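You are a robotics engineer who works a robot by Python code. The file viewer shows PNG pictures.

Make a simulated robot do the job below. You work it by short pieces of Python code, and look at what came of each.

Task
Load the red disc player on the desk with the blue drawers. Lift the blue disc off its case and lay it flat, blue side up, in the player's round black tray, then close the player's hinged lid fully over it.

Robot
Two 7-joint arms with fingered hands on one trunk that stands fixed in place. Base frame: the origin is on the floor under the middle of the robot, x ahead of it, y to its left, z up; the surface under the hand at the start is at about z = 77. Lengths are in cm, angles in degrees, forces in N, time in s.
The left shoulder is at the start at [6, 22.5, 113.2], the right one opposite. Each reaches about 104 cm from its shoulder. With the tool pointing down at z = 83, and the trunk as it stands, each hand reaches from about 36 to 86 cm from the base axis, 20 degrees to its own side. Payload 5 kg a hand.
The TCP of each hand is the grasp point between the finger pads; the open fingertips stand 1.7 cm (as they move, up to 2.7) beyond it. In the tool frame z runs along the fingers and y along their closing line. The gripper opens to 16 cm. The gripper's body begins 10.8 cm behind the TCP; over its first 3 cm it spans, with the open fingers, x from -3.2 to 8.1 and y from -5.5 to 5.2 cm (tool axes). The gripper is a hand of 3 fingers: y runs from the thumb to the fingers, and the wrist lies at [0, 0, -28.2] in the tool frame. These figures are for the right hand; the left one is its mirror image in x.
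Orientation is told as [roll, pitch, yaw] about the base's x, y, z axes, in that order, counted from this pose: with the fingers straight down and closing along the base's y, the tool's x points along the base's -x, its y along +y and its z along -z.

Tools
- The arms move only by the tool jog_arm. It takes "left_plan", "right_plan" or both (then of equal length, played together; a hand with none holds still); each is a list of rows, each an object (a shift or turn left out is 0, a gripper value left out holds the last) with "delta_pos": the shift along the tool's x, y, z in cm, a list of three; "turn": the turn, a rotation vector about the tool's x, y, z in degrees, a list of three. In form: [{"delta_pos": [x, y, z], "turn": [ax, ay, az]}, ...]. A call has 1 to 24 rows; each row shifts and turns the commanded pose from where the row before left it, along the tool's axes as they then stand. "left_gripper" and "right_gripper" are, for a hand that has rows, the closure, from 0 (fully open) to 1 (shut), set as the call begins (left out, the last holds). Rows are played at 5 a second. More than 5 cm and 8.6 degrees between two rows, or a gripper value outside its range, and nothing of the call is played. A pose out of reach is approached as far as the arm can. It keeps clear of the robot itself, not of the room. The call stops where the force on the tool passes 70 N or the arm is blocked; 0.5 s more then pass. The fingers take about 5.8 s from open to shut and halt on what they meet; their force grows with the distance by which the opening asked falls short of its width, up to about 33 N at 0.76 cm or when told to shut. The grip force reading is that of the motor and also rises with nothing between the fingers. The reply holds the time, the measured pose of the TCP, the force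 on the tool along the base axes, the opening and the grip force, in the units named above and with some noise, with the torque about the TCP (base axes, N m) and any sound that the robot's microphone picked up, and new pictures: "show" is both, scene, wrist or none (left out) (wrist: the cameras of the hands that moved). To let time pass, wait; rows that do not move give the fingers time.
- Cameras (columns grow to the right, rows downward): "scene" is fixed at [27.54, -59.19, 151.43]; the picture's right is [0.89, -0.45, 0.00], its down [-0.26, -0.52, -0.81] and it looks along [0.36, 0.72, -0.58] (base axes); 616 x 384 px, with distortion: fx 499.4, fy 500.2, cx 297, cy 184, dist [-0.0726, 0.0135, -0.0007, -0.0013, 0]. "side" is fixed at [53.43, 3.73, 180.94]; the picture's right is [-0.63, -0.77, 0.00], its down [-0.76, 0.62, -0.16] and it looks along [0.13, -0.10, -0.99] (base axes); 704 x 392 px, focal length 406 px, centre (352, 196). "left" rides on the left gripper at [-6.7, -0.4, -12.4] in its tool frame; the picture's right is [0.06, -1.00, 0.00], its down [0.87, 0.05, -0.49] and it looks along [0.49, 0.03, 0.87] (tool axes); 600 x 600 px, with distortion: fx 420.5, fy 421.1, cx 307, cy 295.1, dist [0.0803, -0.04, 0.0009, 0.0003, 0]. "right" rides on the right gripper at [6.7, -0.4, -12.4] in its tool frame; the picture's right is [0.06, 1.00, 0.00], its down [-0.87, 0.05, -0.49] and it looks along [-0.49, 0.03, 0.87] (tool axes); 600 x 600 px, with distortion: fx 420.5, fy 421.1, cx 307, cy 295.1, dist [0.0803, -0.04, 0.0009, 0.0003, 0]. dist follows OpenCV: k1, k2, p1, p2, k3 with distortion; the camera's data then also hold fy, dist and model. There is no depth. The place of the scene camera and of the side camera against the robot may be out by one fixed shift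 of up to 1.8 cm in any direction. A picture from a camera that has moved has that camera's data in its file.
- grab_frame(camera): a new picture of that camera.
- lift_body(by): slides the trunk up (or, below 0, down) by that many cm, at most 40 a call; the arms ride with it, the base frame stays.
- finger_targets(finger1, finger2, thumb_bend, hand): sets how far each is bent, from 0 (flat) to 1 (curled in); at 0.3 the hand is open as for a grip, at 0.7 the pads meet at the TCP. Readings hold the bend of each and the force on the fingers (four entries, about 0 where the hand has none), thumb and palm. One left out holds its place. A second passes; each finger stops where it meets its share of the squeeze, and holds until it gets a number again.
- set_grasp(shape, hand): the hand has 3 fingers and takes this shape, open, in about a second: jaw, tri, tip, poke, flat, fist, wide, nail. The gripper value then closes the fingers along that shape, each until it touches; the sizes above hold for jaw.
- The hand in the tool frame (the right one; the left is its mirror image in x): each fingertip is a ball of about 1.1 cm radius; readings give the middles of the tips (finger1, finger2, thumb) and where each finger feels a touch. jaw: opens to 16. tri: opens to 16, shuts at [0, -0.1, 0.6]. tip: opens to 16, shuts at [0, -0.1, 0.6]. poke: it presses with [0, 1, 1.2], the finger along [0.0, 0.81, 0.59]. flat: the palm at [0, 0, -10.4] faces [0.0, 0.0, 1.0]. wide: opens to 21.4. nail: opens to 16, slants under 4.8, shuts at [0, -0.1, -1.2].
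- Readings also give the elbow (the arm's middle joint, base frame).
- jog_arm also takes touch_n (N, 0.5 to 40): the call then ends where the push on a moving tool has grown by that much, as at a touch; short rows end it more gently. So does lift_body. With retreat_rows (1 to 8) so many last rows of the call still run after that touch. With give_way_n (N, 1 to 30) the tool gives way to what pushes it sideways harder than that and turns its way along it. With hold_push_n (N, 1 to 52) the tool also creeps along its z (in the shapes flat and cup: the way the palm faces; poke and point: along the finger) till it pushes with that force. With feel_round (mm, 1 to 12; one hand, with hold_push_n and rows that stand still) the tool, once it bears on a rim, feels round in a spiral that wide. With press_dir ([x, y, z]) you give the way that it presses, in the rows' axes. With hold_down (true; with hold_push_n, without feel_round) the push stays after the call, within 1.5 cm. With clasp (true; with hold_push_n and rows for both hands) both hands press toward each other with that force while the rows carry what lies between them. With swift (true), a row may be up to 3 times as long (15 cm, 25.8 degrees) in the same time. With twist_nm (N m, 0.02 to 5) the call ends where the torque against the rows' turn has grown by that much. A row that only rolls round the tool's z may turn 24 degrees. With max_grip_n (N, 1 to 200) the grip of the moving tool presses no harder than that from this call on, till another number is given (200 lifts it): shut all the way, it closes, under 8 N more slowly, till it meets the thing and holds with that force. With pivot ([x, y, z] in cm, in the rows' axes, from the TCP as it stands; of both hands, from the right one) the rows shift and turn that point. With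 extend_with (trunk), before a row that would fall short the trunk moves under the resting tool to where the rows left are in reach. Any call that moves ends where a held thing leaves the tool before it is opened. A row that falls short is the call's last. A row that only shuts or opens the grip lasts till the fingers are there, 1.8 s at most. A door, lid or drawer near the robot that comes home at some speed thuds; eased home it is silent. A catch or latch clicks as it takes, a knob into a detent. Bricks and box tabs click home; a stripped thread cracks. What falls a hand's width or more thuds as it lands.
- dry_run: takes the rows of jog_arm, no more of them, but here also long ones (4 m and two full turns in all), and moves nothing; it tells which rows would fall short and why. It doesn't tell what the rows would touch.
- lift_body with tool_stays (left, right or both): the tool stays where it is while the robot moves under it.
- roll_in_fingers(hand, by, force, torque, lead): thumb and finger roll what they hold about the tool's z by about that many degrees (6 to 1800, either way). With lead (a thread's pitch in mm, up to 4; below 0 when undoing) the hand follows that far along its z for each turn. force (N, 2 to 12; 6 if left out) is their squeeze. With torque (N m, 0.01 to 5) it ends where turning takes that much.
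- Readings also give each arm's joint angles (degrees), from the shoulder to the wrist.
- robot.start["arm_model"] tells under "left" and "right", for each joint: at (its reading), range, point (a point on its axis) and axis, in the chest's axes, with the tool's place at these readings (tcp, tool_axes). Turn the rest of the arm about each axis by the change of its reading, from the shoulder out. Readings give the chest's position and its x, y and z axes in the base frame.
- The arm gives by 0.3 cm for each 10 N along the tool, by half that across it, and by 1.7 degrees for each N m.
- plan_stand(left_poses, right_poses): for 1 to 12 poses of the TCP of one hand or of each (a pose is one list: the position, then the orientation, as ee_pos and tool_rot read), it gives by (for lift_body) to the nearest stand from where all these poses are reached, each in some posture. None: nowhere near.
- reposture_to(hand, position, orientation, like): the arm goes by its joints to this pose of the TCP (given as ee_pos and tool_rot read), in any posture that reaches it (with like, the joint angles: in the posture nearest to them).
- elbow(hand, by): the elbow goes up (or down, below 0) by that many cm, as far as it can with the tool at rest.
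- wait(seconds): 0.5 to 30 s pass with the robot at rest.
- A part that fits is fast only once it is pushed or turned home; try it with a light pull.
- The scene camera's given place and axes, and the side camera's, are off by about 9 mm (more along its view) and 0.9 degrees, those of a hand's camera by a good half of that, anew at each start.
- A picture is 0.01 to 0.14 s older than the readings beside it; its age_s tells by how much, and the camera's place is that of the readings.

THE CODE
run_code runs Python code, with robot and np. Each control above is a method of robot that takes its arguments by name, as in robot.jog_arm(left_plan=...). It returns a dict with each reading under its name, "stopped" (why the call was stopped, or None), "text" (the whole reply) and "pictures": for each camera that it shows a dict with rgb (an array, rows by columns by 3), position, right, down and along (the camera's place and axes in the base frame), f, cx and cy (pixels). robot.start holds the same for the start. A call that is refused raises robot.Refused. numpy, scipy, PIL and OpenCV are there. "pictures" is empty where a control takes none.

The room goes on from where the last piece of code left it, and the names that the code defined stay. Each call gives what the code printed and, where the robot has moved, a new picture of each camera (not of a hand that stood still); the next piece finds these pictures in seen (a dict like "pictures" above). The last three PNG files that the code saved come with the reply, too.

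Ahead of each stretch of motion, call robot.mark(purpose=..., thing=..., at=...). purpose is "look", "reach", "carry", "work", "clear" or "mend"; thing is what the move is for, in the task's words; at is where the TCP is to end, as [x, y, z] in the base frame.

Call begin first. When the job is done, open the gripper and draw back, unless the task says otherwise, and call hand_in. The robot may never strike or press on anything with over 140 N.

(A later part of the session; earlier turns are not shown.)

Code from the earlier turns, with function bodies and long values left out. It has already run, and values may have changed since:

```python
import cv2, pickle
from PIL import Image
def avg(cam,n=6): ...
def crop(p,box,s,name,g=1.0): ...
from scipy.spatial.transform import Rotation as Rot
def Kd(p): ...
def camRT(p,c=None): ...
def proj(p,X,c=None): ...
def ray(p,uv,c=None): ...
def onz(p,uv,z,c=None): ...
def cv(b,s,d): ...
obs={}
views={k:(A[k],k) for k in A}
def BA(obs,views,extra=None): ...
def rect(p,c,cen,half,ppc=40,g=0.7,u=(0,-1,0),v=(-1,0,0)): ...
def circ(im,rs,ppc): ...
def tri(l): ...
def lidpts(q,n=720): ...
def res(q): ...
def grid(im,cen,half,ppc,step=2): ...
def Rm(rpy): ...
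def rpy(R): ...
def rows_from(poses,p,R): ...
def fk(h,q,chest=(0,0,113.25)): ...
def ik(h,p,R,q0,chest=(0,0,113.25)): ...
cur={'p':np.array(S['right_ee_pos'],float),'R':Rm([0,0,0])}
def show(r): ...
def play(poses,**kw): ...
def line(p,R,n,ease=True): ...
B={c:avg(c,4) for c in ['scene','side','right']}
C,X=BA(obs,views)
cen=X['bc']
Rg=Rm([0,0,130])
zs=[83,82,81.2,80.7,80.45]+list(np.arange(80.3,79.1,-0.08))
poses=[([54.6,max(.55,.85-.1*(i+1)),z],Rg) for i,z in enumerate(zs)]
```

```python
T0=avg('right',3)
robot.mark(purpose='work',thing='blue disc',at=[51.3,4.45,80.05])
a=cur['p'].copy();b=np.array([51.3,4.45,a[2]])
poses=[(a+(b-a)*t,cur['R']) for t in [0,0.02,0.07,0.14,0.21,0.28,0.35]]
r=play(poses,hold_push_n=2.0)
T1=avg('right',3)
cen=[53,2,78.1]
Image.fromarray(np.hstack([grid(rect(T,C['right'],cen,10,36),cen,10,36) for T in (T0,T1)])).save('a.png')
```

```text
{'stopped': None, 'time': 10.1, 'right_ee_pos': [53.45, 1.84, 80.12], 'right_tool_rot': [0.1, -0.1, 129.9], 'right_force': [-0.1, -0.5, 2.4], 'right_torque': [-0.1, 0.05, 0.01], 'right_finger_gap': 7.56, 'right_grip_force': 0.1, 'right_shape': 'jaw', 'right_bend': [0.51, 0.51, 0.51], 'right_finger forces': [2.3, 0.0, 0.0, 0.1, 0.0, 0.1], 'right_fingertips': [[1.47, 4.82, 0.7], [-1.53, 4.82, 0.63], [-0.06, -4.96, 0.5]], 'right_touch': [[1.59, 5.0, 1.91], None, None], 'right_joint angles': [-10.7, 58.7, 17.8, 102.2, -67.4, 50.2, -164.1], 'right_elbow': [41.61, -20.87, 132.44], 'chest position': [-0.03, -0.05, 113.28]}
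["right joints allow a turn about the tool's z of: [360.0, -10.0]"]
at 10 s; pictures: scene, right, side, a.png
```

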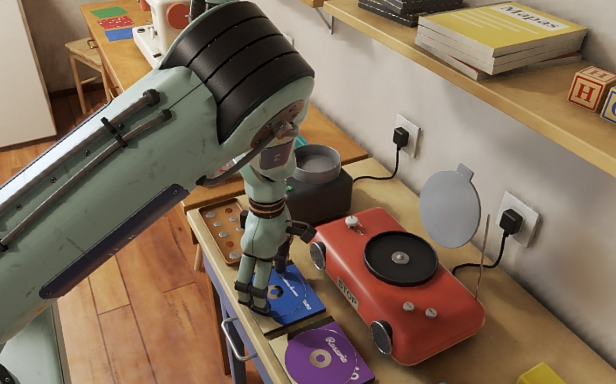

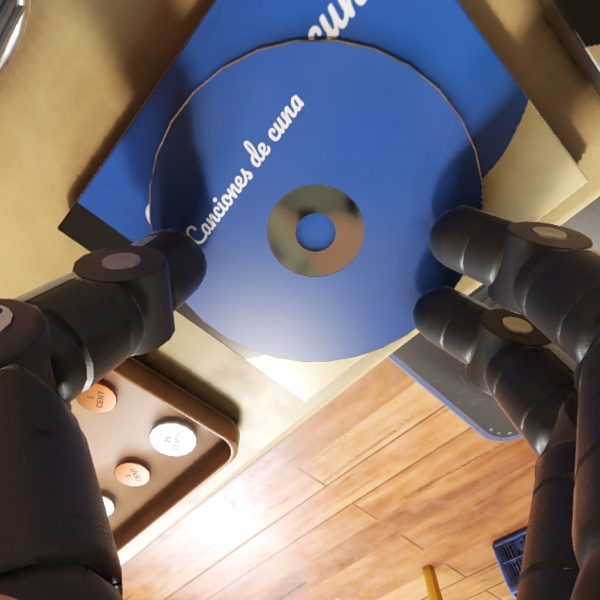

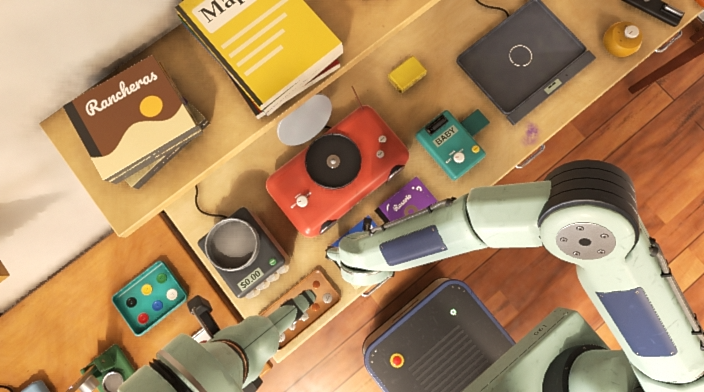

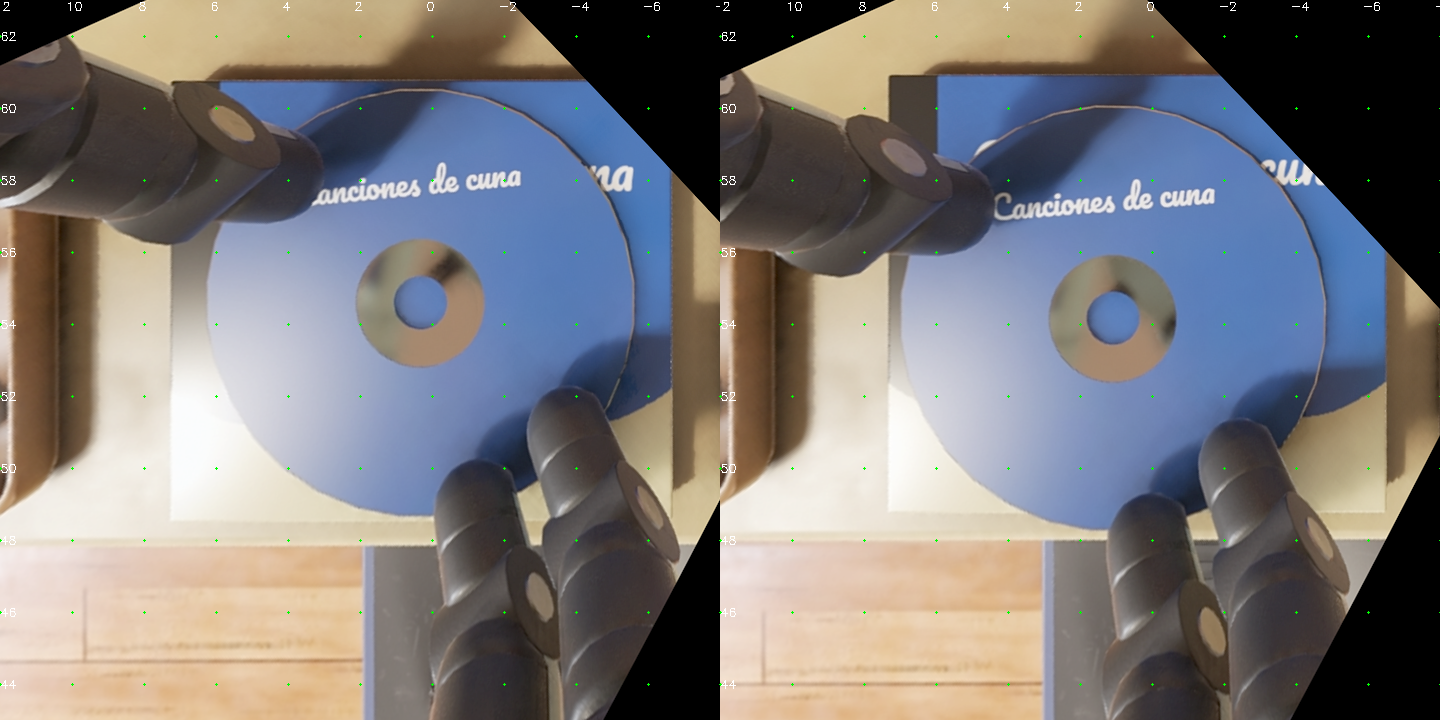

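```python
a=cur['p'].copy();b=a+[-2.45,3.15,0]
robot.mark(purpose='work',thing='blue disc',at=[float(v) for v in b])
Ra=cur['R'].copy()
ts=[0.02,0.07,0.15,0.24,0.33,0.42,0.51,0.6,0.69,0.78,0.87,0.95,1]
poses=[(a+(b-a)*t,Ra@Rot.from_euler('x',-0.8*min(1,t*5),degrees=True).as_matrix()) for t in ts]
r=play(poses,hold_push_n=3.0)
T2=avg('right',3)
cen=[52,4,78.1]
Image.fromarray(grid(rect(T2,C['right'],cen,11,45),cen,11,45)).save('a.png')
```

```text
{'stopped': None, 'time': 13.2, 'right_ee_pos': [51.06, 5.11, 79.95], 'right_tool_rot': [0.4, 0.1, 130.0], 'right_force': [0.0, 0.6, 2.9], 'right_torque': [-0.06, -0.05, 0.0], 'right_finger_gap': 7.5, 'right_grip_force': 0.1, 'right_shape': 'jaw', 'right_bend': [0.51, 0.51, 0.51], 'right_finger forces': [1.4, 0.1, 0.0, 0.1, 1.2, 0.1], 'right_fingertips': [[1.52, 4.83, 0.65], [-1.53, 4.82, 0.63], [-0.06, -4.96, 0.5]], 'right_touch': [[1.52, 4.87, 1.95], None, [0.55, -5.57, 1.81]], 'right_joint angles': [-14.6, 59.8, 17.9, 103.3, -67.7, 49.8, -158.9], 'right_elbow': [40.96, -18.61, 132.84], 'chest position': [-0.03, -0.05, 113.28]}
["right joints allow a turn about the tool's z of: [360.0, -10.0]"]
at 14 s; pictures: scene, right, side, a.png
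```

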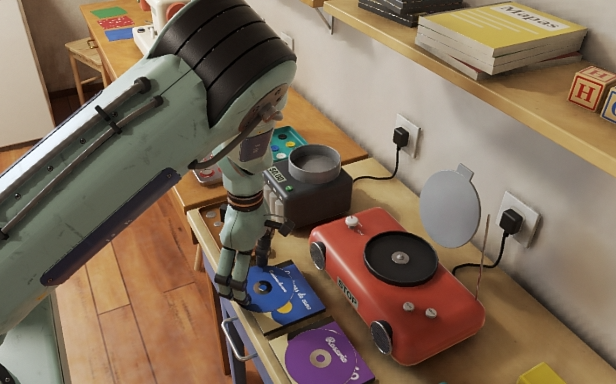

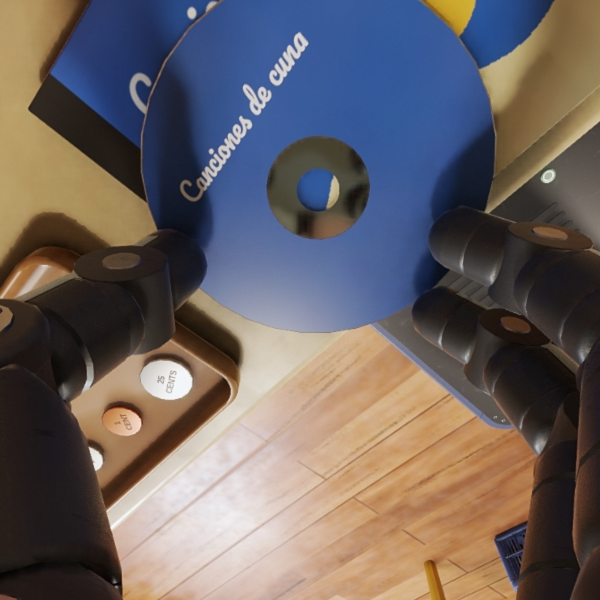

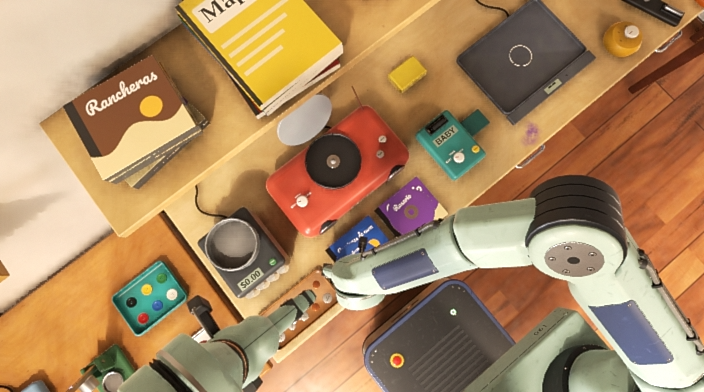

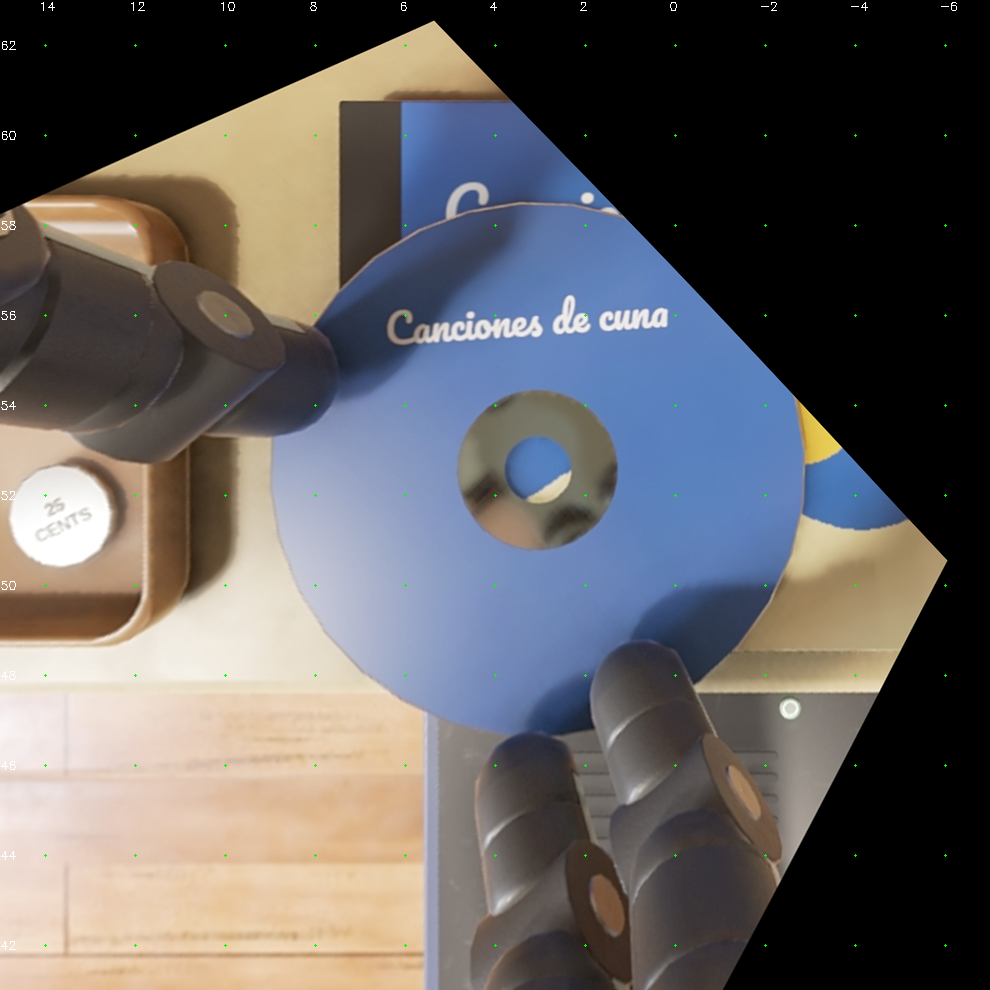

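```python
a=cur['p'].copy();b=a+[-1.75,1.95,0]
robot.mark(purpose='work',thing='blue disc',at=[float(v) for v in b])
ts=[0,0,0.01,0.03,0.07,0.15,0.24,0.33,0.42,0.51,0.6,0.69,0.78,0.87,0.95,1]
poses=[(a+(b-a)*t,cur['R']) for t in ts]
r=play(poses,hold_push_n=3.0,right_gripper=0.69)
T3=avg('right',3)
cen=[52,4,78.1]
Image.fromarray(grid(rect(T3,C['right'],cen,11,45),cen,11,45)).save('a.png')
Q=avg('scene',3);crop(Q,(200,220,340,350),7,'b.png')
```

```text
{'stopped': 'stopped in row 2 (right hand): the held thing left the tool; the commanded pose is now the measured one', 'time': 14.9, 'right_ee_pos': [51.06, 5.13, 79.99], 'right_tool_rot': [0.8, 0.3, 129.9], 'right_force': [0.1, -0.6, 2.9], 'right_torque': [0.1, -0.01, 0.0], 'right_finger_gap': 4.69, 'right_grip_force': 0.0, 'right_shape': 'jaw', 'right_bend': [0.58, 0.58, 0.58], 'right_finger forces': [0.2, 0.3, 0.1, 0.1, 2.7, 0.0], 'right_fingertips': [[1.46, 3.42, 0.67], [-1.51, 3.4, 0.73], [0.01, -3.51, 0.37]], 'right_touch': [None, [-1.96, 3.37, 1.91], [-0.3, -3.8, 1.82]], 'right_joint angles': [-14.8, 60.0, 17.9, 102.9, -67.6, 50.5, -159.4], 'right_elbow': [40.79, -18.29, 132.95], 'chest position': [-0.05, -0.05, 113.29]}
["right joints allow a turn about the tool's z of: [360.0, -10.0]", 'stopped in row 2 (right hand): the held thing left the tool; the commanded pose is now the measured one']
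at 15 s; pictures: scene, right, side, a.png, b.png
```

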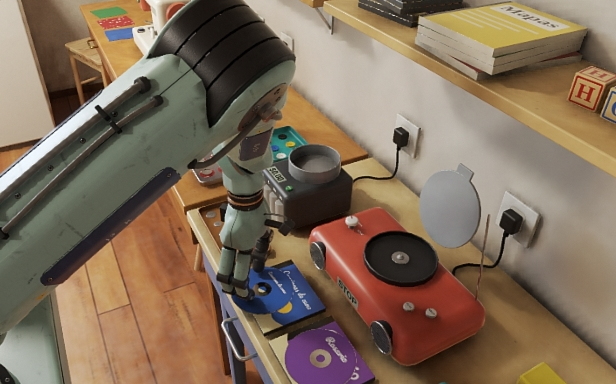

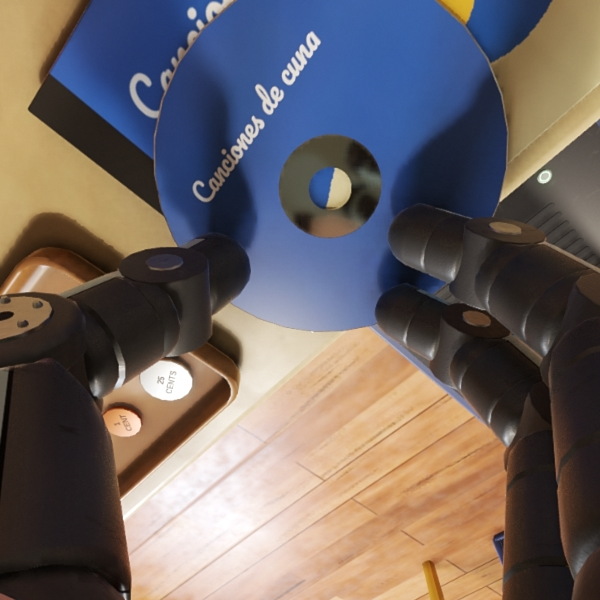

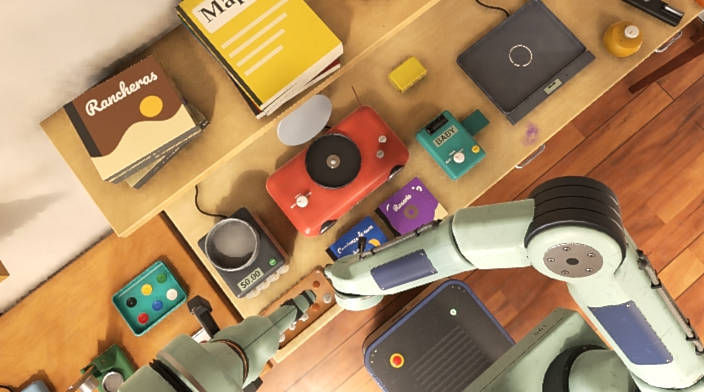

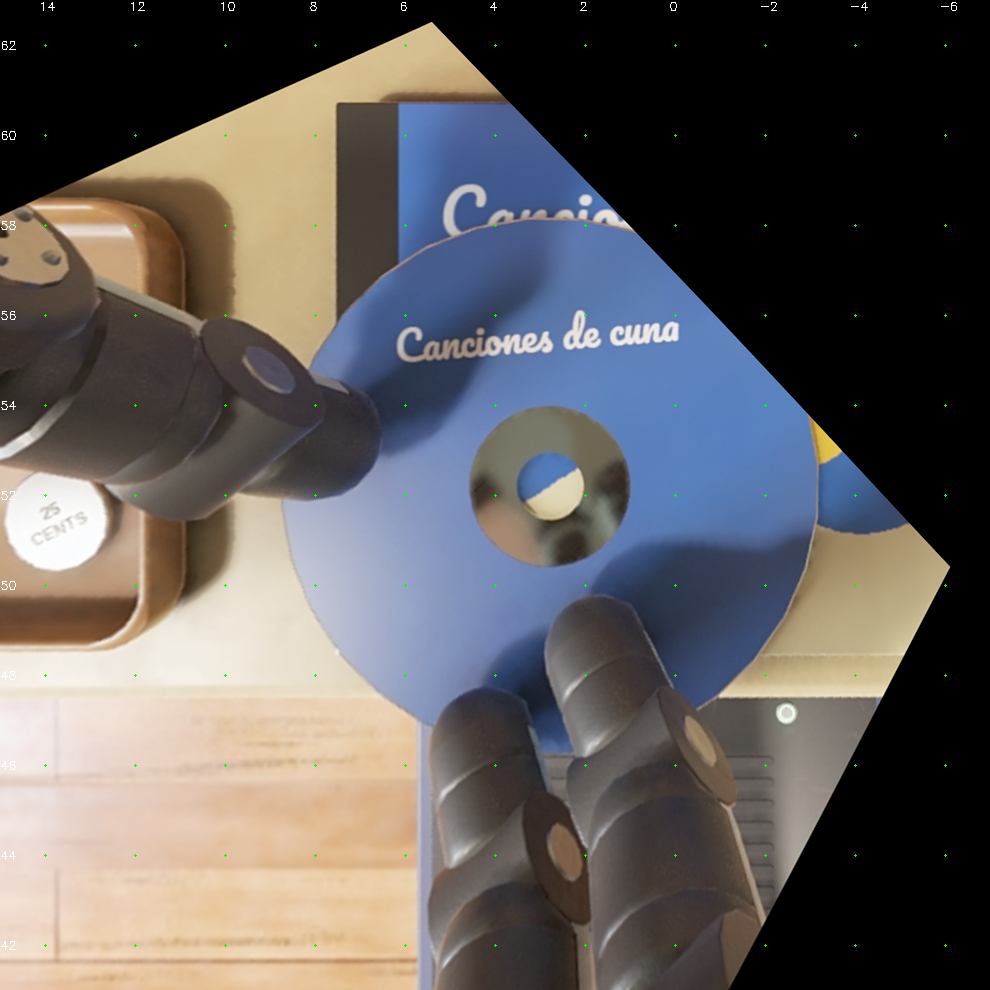

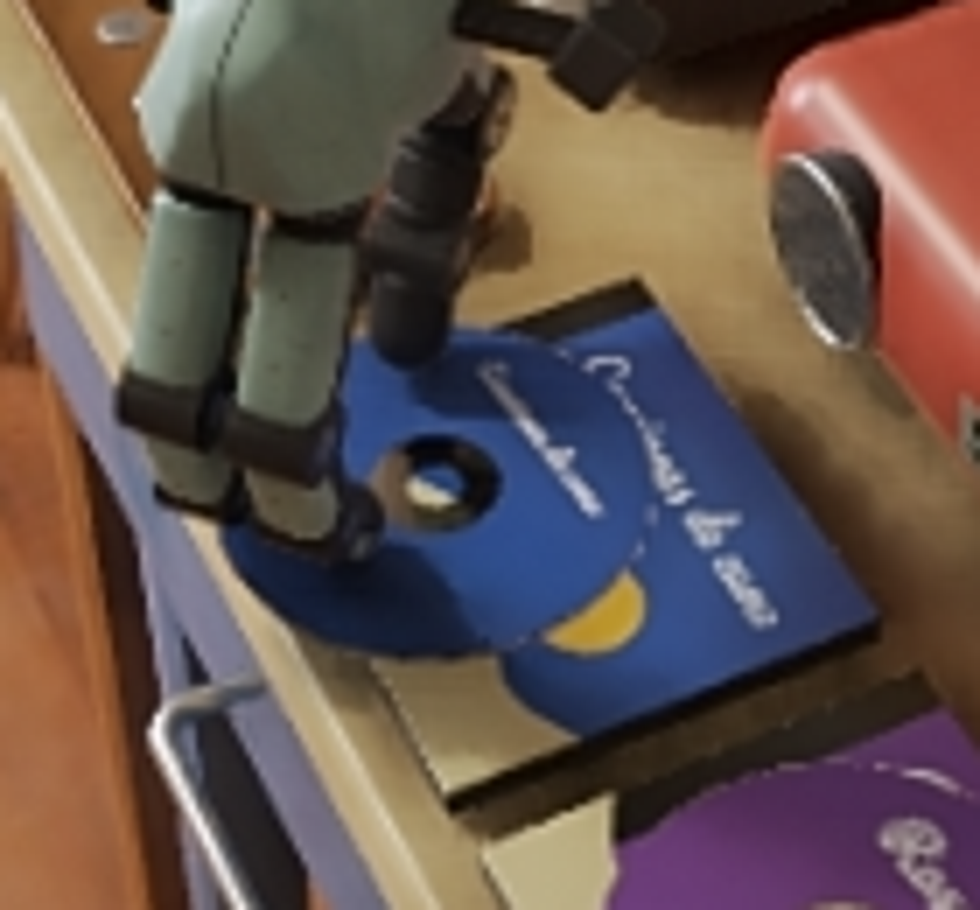

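```python
a=cur['p'].copy();b=a+[-1.4,2.15,0]
robot.mark(purpose='work',thing='blue disc',at=[float(v) for v in b])
ts=[0.04,0.11,0.2,0.3,0.4,0.5,0.6,0.7,0.8,0.89,0.96,1]
poses=[(a+(b-a)*t,cur['R']) for t in ts]
r=play(poses,hold_push_n=3.0)
T4=avg('right',3)
cen=[52,4,78.1]
Image.fromarray(grid(rect(T4,C['right'],cen,11,45),cen,11,45)).save('a.png')
Q=avg('scene',3);crop(Q,(200,220,340,350),7,'b.png')
```

```text
{'stopped': None, 'time': 17.8, 'right_ee_pos': [49.51, 7.14, 80.02], 'right_tool_rot': [0.8, 0.3, 129.9], 'right_force': [0.3, 0.0, 3.1], 'right_torque': [0.0, 0.0, 0.0], 'right_finger_gap': 4.97, 'right_grip_force': 0.1, 'right_shape': 'jaw', 'right_bend': [0.58, 0.58, 0.58], 'right_finger forces': [0.0, 1.4, 0.0, 0.1, 2.1, 0.0], 'right_fingertips': [[1.48, 3.55, 0.55], [-1.5, 3.41, 0.65], [0.01, -3.61, 0.51]], 'right_touch': [None, [-1.07, 3.52, 1.83], [0.54, -4.09, 1.79]], 'right_joint angles': [-17.3, 60.9, 18.2, 102.9, -67.6, 50.6, -156.6], 'right_elbow': [41.07, -16.82, 132.63], 'chest position': [-0.03, -0.05, 113.28]}
["right joints allow a turn about the tool's z of: [360.0, -20.0]"]
at 18 s; pictures: scene, right, side, a.png, b.png
```

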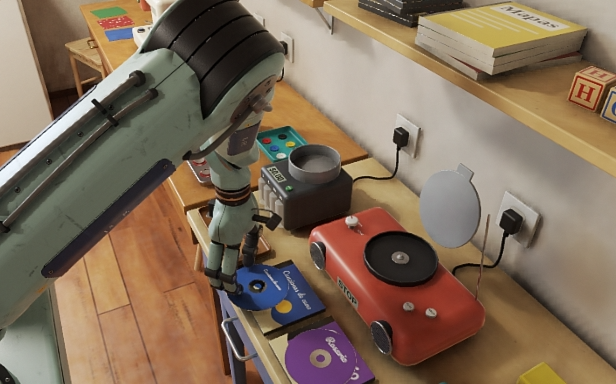

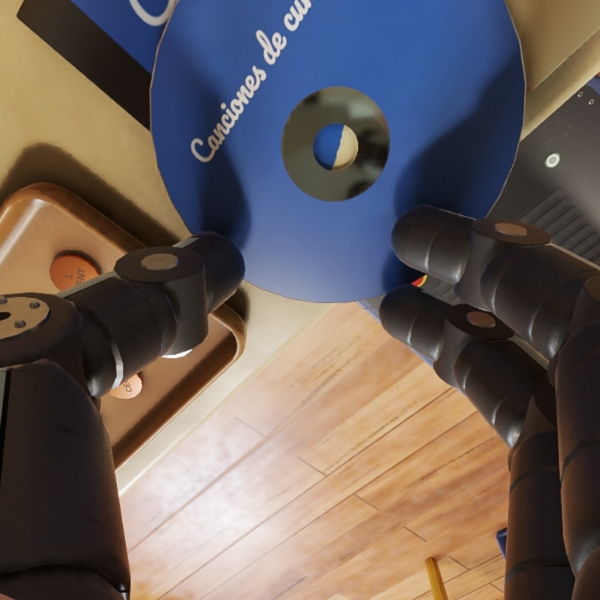

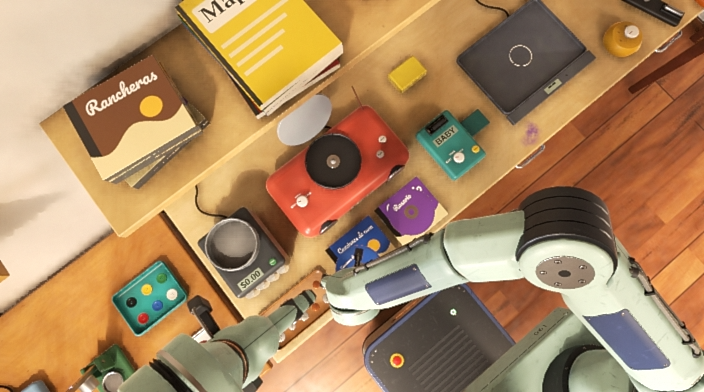

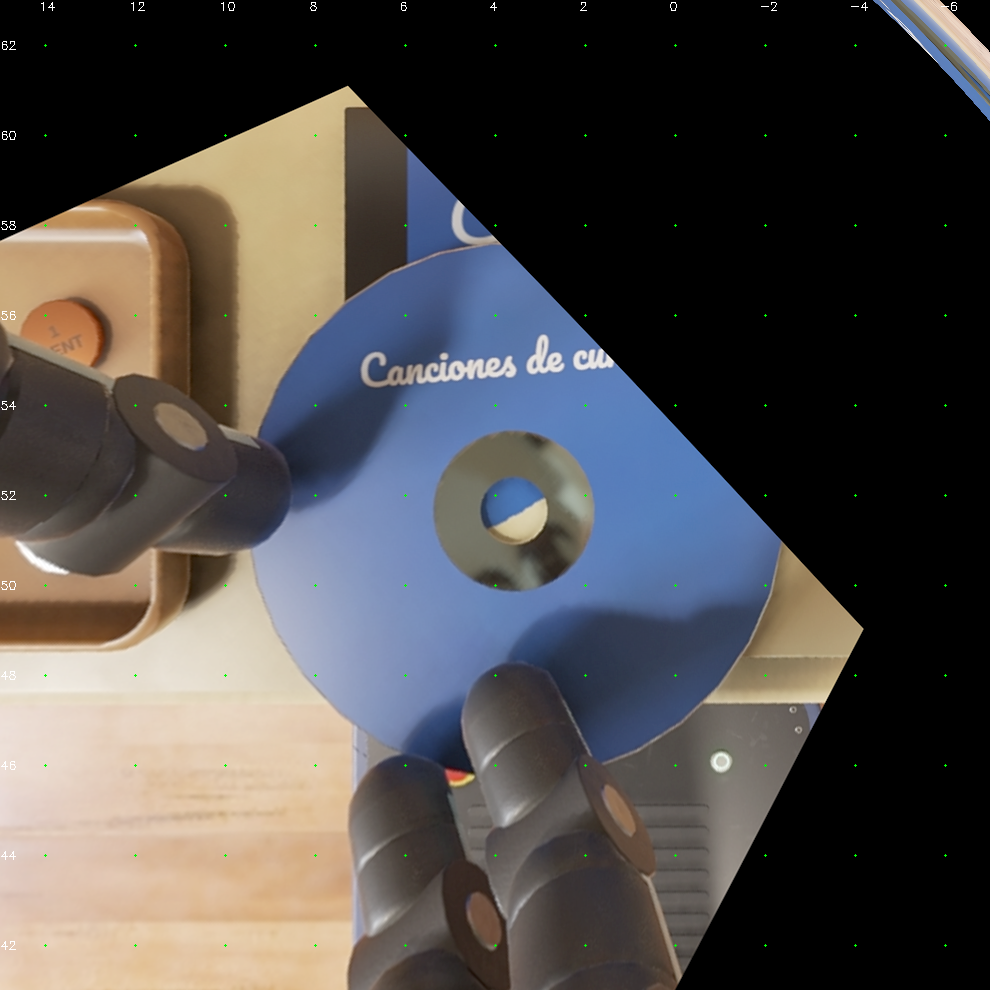

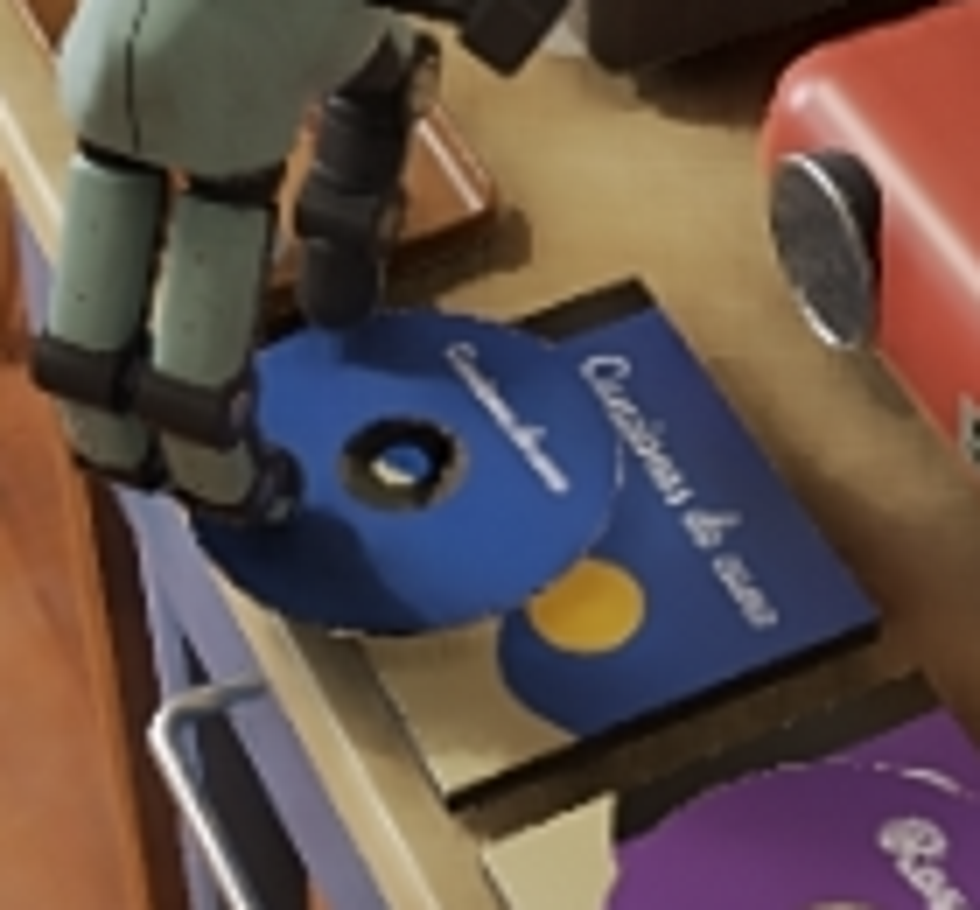

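```python
Rg=Rm([0,0,132])
a=cur['p'].copy();b=np.array([51.3,4.0,80.7])
robot.mark(purpose='reach',thing='blue disc',at=[51.3,4.0,78.95])
L=line(b,Rg,16)
poses=[(np.r_[p[:2],[80.45,80.8,81.0][i] if i<3 else 81.0-0.3*(i-2)/13],R) for i,(p,R) in enumerate(L)]
r=play(poses,right_gripper=0.15)
T5=avg('right',4)
cen=[52,4,78.1]
im=grid(rect(T5,C['right'],cen,11,45),cen,11,45)
tips=np.array(r['right_ee_pos'])+np.array(r['right_fingertips'])@Rm(r['right_tool_rot']).T
print(tips)
for t in tips: cv2.circle(im,(int(495-(t[1]-4)*45),int(495-(t[0]-52)*45)),50,(255,0,0),1)
Image.fromarray(im).save('a.png')
def overlay(p,c,spheres=(),pts=(),s=2,g=.7):
    im=cv2.resize((255*(p['rgb']/255.)**g).astype(np.uint8),None,fx=s,fy=s,interpolation=cv2.INTER_CUBIC)
    R,t=camRT(p,c);P=list(pts)
    for q,rad in spheres:
        d=q-t;L=np.linalg.norm(d);d=d/L;u=np.cross(d,[.3,.5,.1]);u/=np.linalg.norm(u);v=np.cross(d,u)
        rr=rad/np.sqrt(1-(rad/L)**2)
        P+=[q+rr*(np.cos(a)*u+np.sin(a)*v) for a in np.linspace(0,6.28,36)]
    for m in proj(p,np.array(P),c): cv2.circle(im,tuple(int(round((x+.5)*s-.5)) for x in m),1,(0,255,0),-1)
    return im
Image.fromarray(overlay(T5,C['right'],[(t,rad) for t,rad in zip(tips,[1.1,1.1,1.2])])).save('b.png')
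```

```text
{'stopped': None, 'time': 21.3, 'right_ee_pos': [51.23, 4.05, 80.66], 'right_tool_rot': [-0.1, -0.2, 131.9], 'right_force': [-0.5, -0.8, 0.2], 'right_torque': [0.0, -0.01, 0.02], 'right_finger_gap': 13.62, 'right_grip_force': 0.0, 'right_shape': 'jaw', 'right_bend': [0.36, 0.36, 0.36], 'right_finger forces': [0.0, 0.0, 0.0, 0.0, 0.0, 0.0], 'right_fingertips': [[1.52, 7.83, 0.61], [-1.47, 7.83, 0.65], [0.05, -7.99, 0.48]], 'right_joint angles': [-13.3, 58.5, 18.3, 104.1, -67.7, 49.7, -162.0], 'right_elbow': [40.86, -19.64, 133.25], 'chest position': [-0.02, -0.05, 113.28]}
["right joints allow a turn about the tool's z of: [360.0, -10.0]"]
[[46.42 -2.31 80.03]
 [44.42 -0.08 80.  ]
 [57.21  9.35 80.19]]
at 21 s; pictures: scene, right, side, a.png, b.png
```

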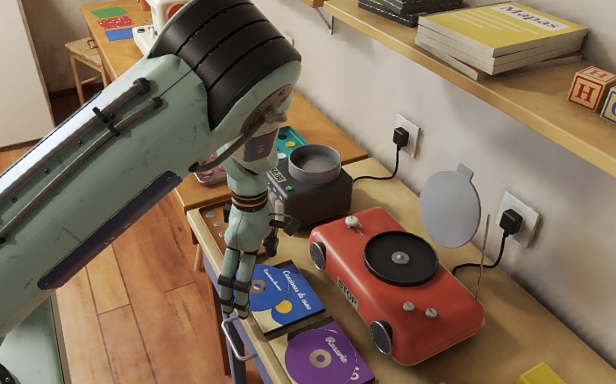

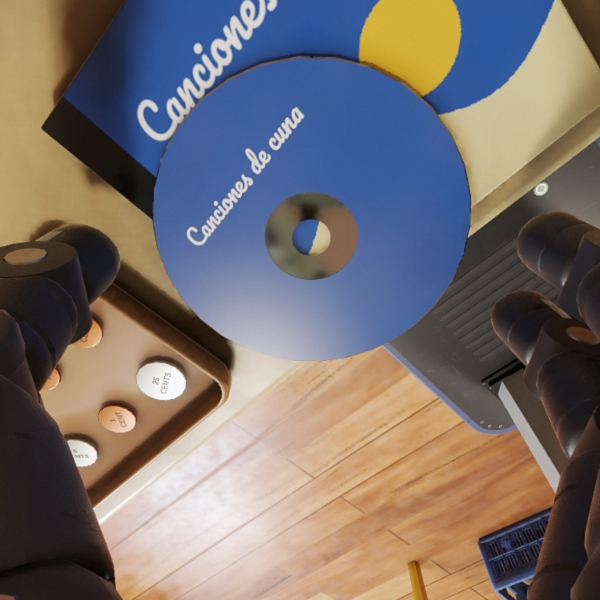

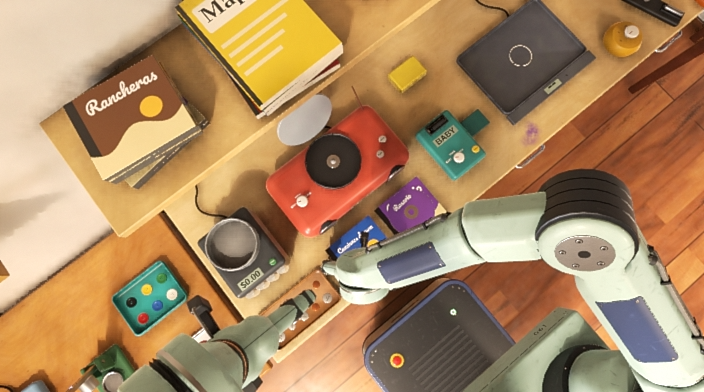

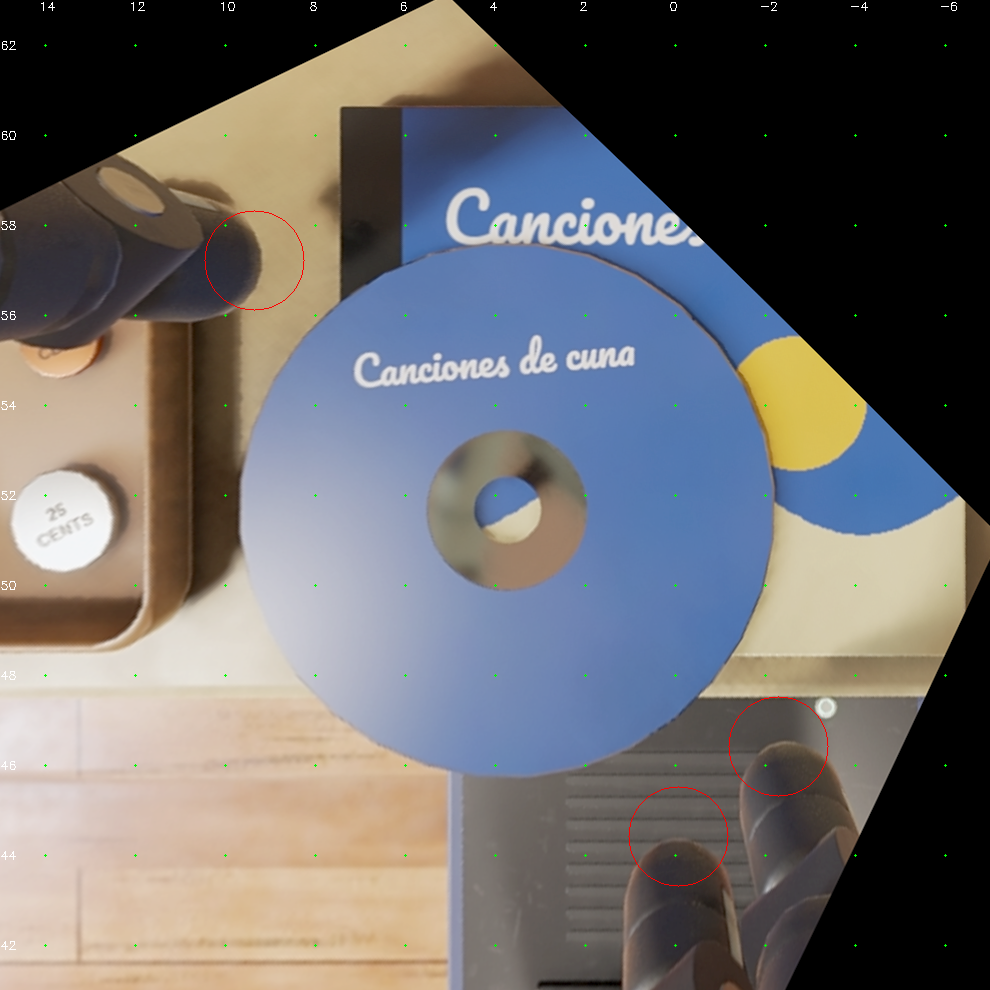

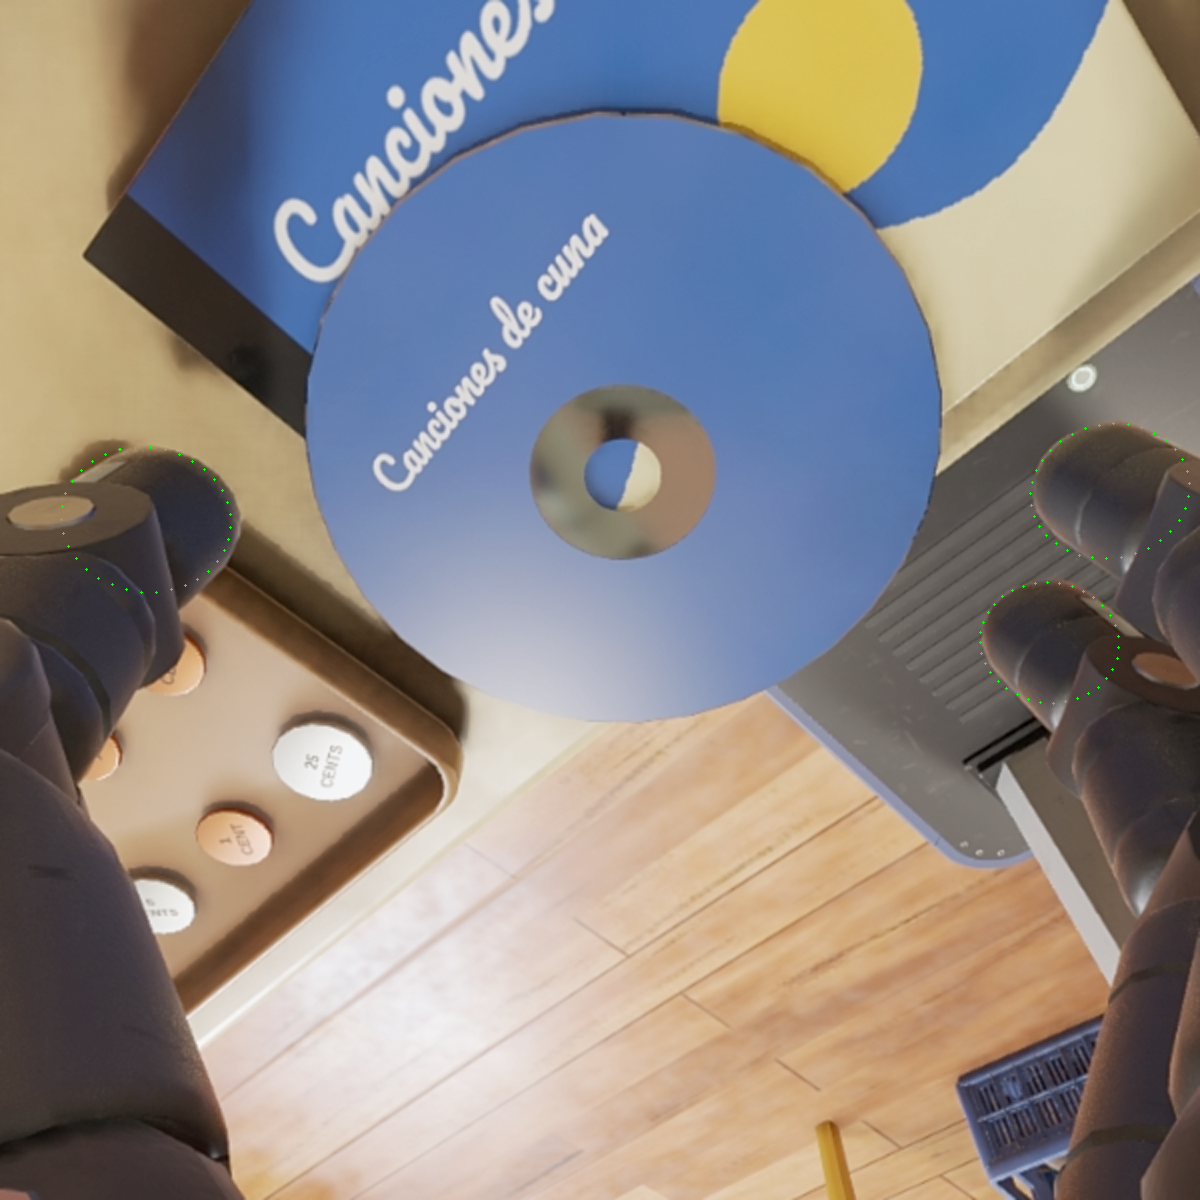

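```python
robot.mark(purpose='reach',thing='blue disc',at=[51.3,4.0,78.85])
zs=[80.3,79.85,79.5,79.3,79.2,79.1,79.02,78.95,78.88,78.82,78.76]
r=play([([51.3,4.02,z],Rg) for z in zs],touch_n=1.2)
T6=avg('right',4)
tips=np.array(r['right_ee_pos'])+np.array(r['right_fingertips'])@Rm(r['right_tool_rot']).T
print(tips)
im=grid(rect(T6,C['right'],cen,11,45),cen,11,45)
for t in tips: cv2.circle(im,(int(495-(t[1]-4)*45),int(495-(t[0]-52)*45)),50,(255,0,0),1)
Image.fromarray(im).save('a.png')
Q=avg('scene',3);crop(Q,(200,220,340,350),7,'b.png')
```

```text
{'stopped': None, 'time': 23.8, 'right_ee_pos': [51.29, 4.02, 78.65], 'right_tool_rot': [0.0, -0.2, 131.9], 'right_force': [0.6, -0.3, 0.0], 'right_torque': [0.0, -0.03, -0.02], 'right_finger_gap': 13.62, 'right_grip_force': 0.0, 'right_shape': 'jaw', 'right_bend': [0.36, 0.36, 0.36], 'right_finger forces': [0.0, 0.0, 0.0, 0.0, 0.1, 0.0], 'right_fingertips': [[1.52, 7.83, 0.61], [-1.47, 7.83, 0.65], [0.05, -7.99, 0.48]], 'right_joint angles': [-13.3, 60.4, 17.2, 103.8, -68.8, 47.7, -160.2], 'right_elbow': [41.61, -19.21, 132.1], 'chest position': [-0.02, -0.04, 113.28]}
["right joints allow a turn about the tool's z of: [360.0, -10.0]"]
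[[46.48 -2.34 78.03]
 [44.48 -0.11 78.01]
 [57.27  9.32 78.17]]
at 24 s; pictures: scene, right, side, a.png, b.png
```

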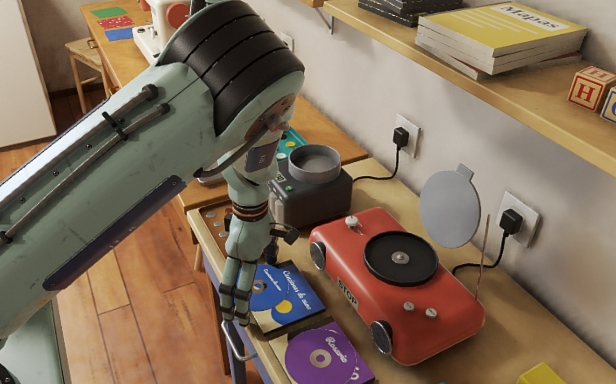

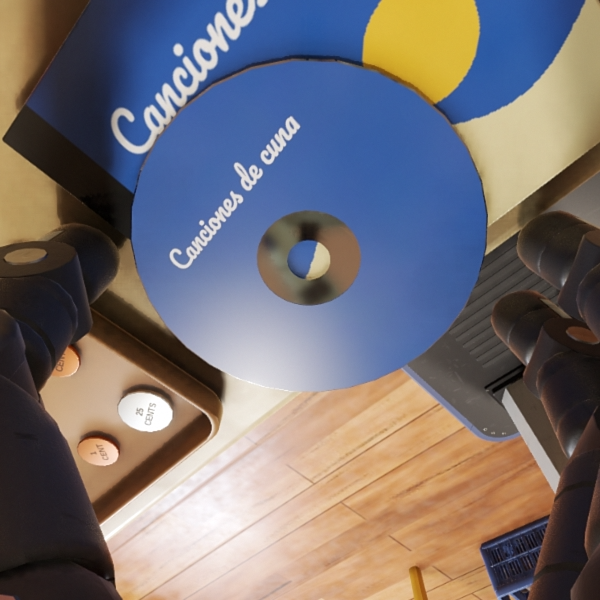

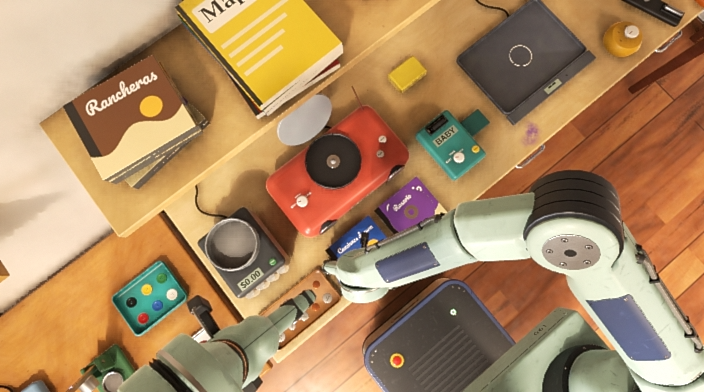

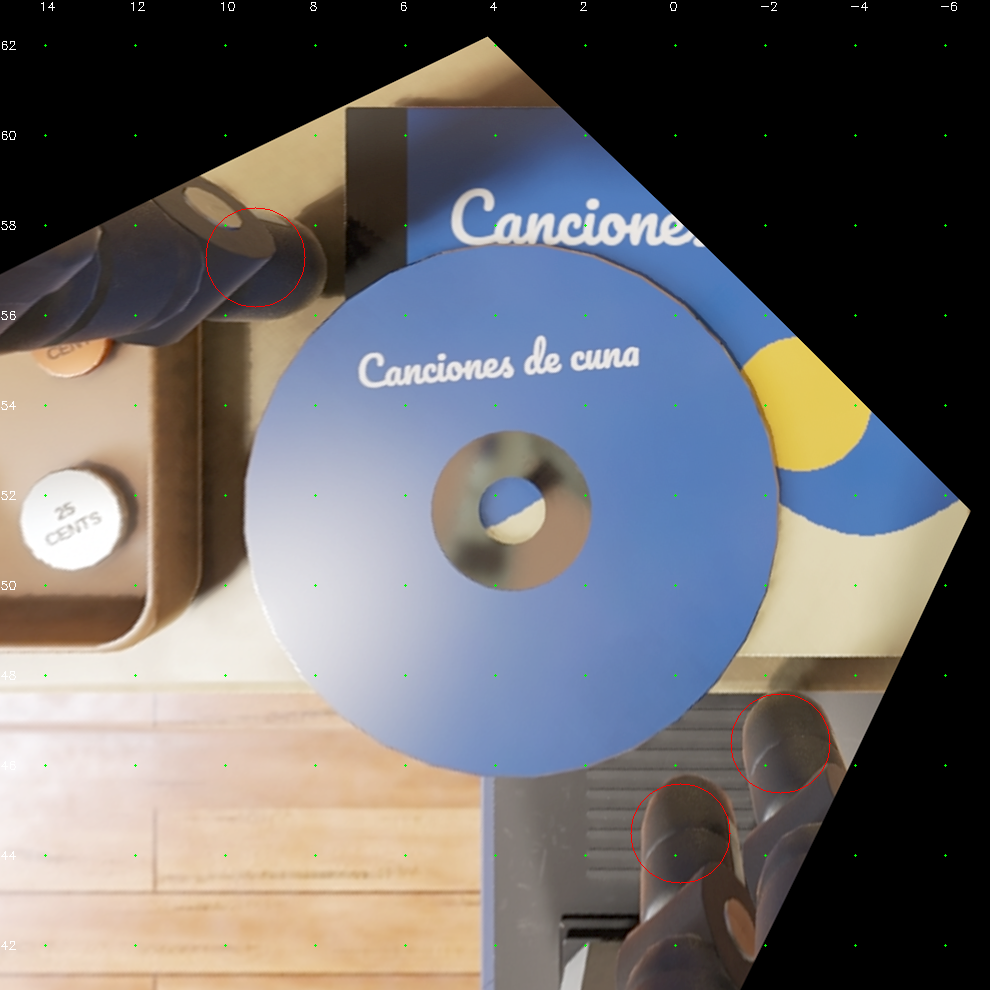

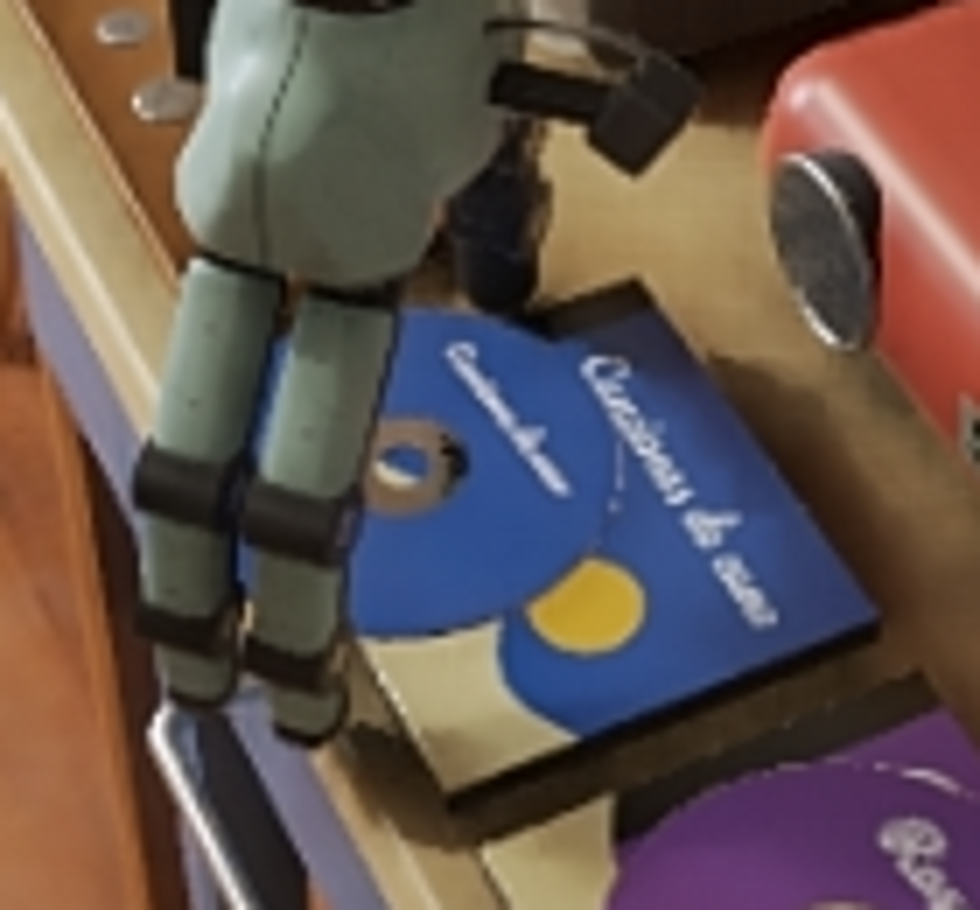

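```python
robot.mark(purpose='reach',thing='blue disc',at=[51.3,4.0,78.8])
r=play([([51.33,4.04,78.8],Rg)]*6,right_gripper=1,max_grip_n=5)
T7=avg('right',4)
tips=np.array(r['right_ee_pos'])+np.array(r['right_fingertips'])@Rm(r['right_tool_rot']).T
print(tips)
im=grid(rect(T7,C['right'],cen,11,45),cen,11,45)
for t in tips: cv2.circle(im,(int(495-(t[1]-4)*45),int(495-(t[0]-52)*45)),50,(255,0,0),1)
Image.fromarray(im).save('a.png')
Q=avg('scene',3);crop(Q,(200,220,340,350),7,'b.png')
```

```text
{'stopped': None, 'time': 26.4, 'right_ee_pos': [51.3, 4.02, 78.79], 'right_tool_rot': [-0.1, -0.2, 131.9], 'right_force': [-0.3, -0.1, 0.1], 'right_mean force': [-0.05, 0.1, 0.63], 'right_torque': [0.02, -0.03, -0.04], 'right_finger_gap': 10.93, 'right_grip_force': 5.5, 'right_shape': 'jaw', 'right_bend': [0.43, 0.44, 0.42], 'right_finger forces': [3.4, 2.4, 0.0, 0.0, 5.6, 0.0], 'right_fingertips': [[1.56, 6.52, 0.63], [-1.6, 6.29, 0.61], [-0.03, -7.05, 0.52]], 'right_touch': [[1.42, 5.76, 0.53], [-0.98, 5.51, 0.6], [-0.1, -6.18, 0.61]], 'right_joint angles': [-13.3, 60.4, 17.3, 103.8, -68.8, 47.8, -160.3], 'right_elbow': [41.61, -19.21, 132.1], 'chest position': [-0.02, -0.04, 113.28]}
["right joints allow a turn about the tool's z of: [360.0, -10.0]"]
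[[47.49 -1.49 78.14]
 [45.55  1.01 78.17]
 [56.53  8.75 78.28]]
at 26 s; pictures: scene, right, side, a.png, b.png
```

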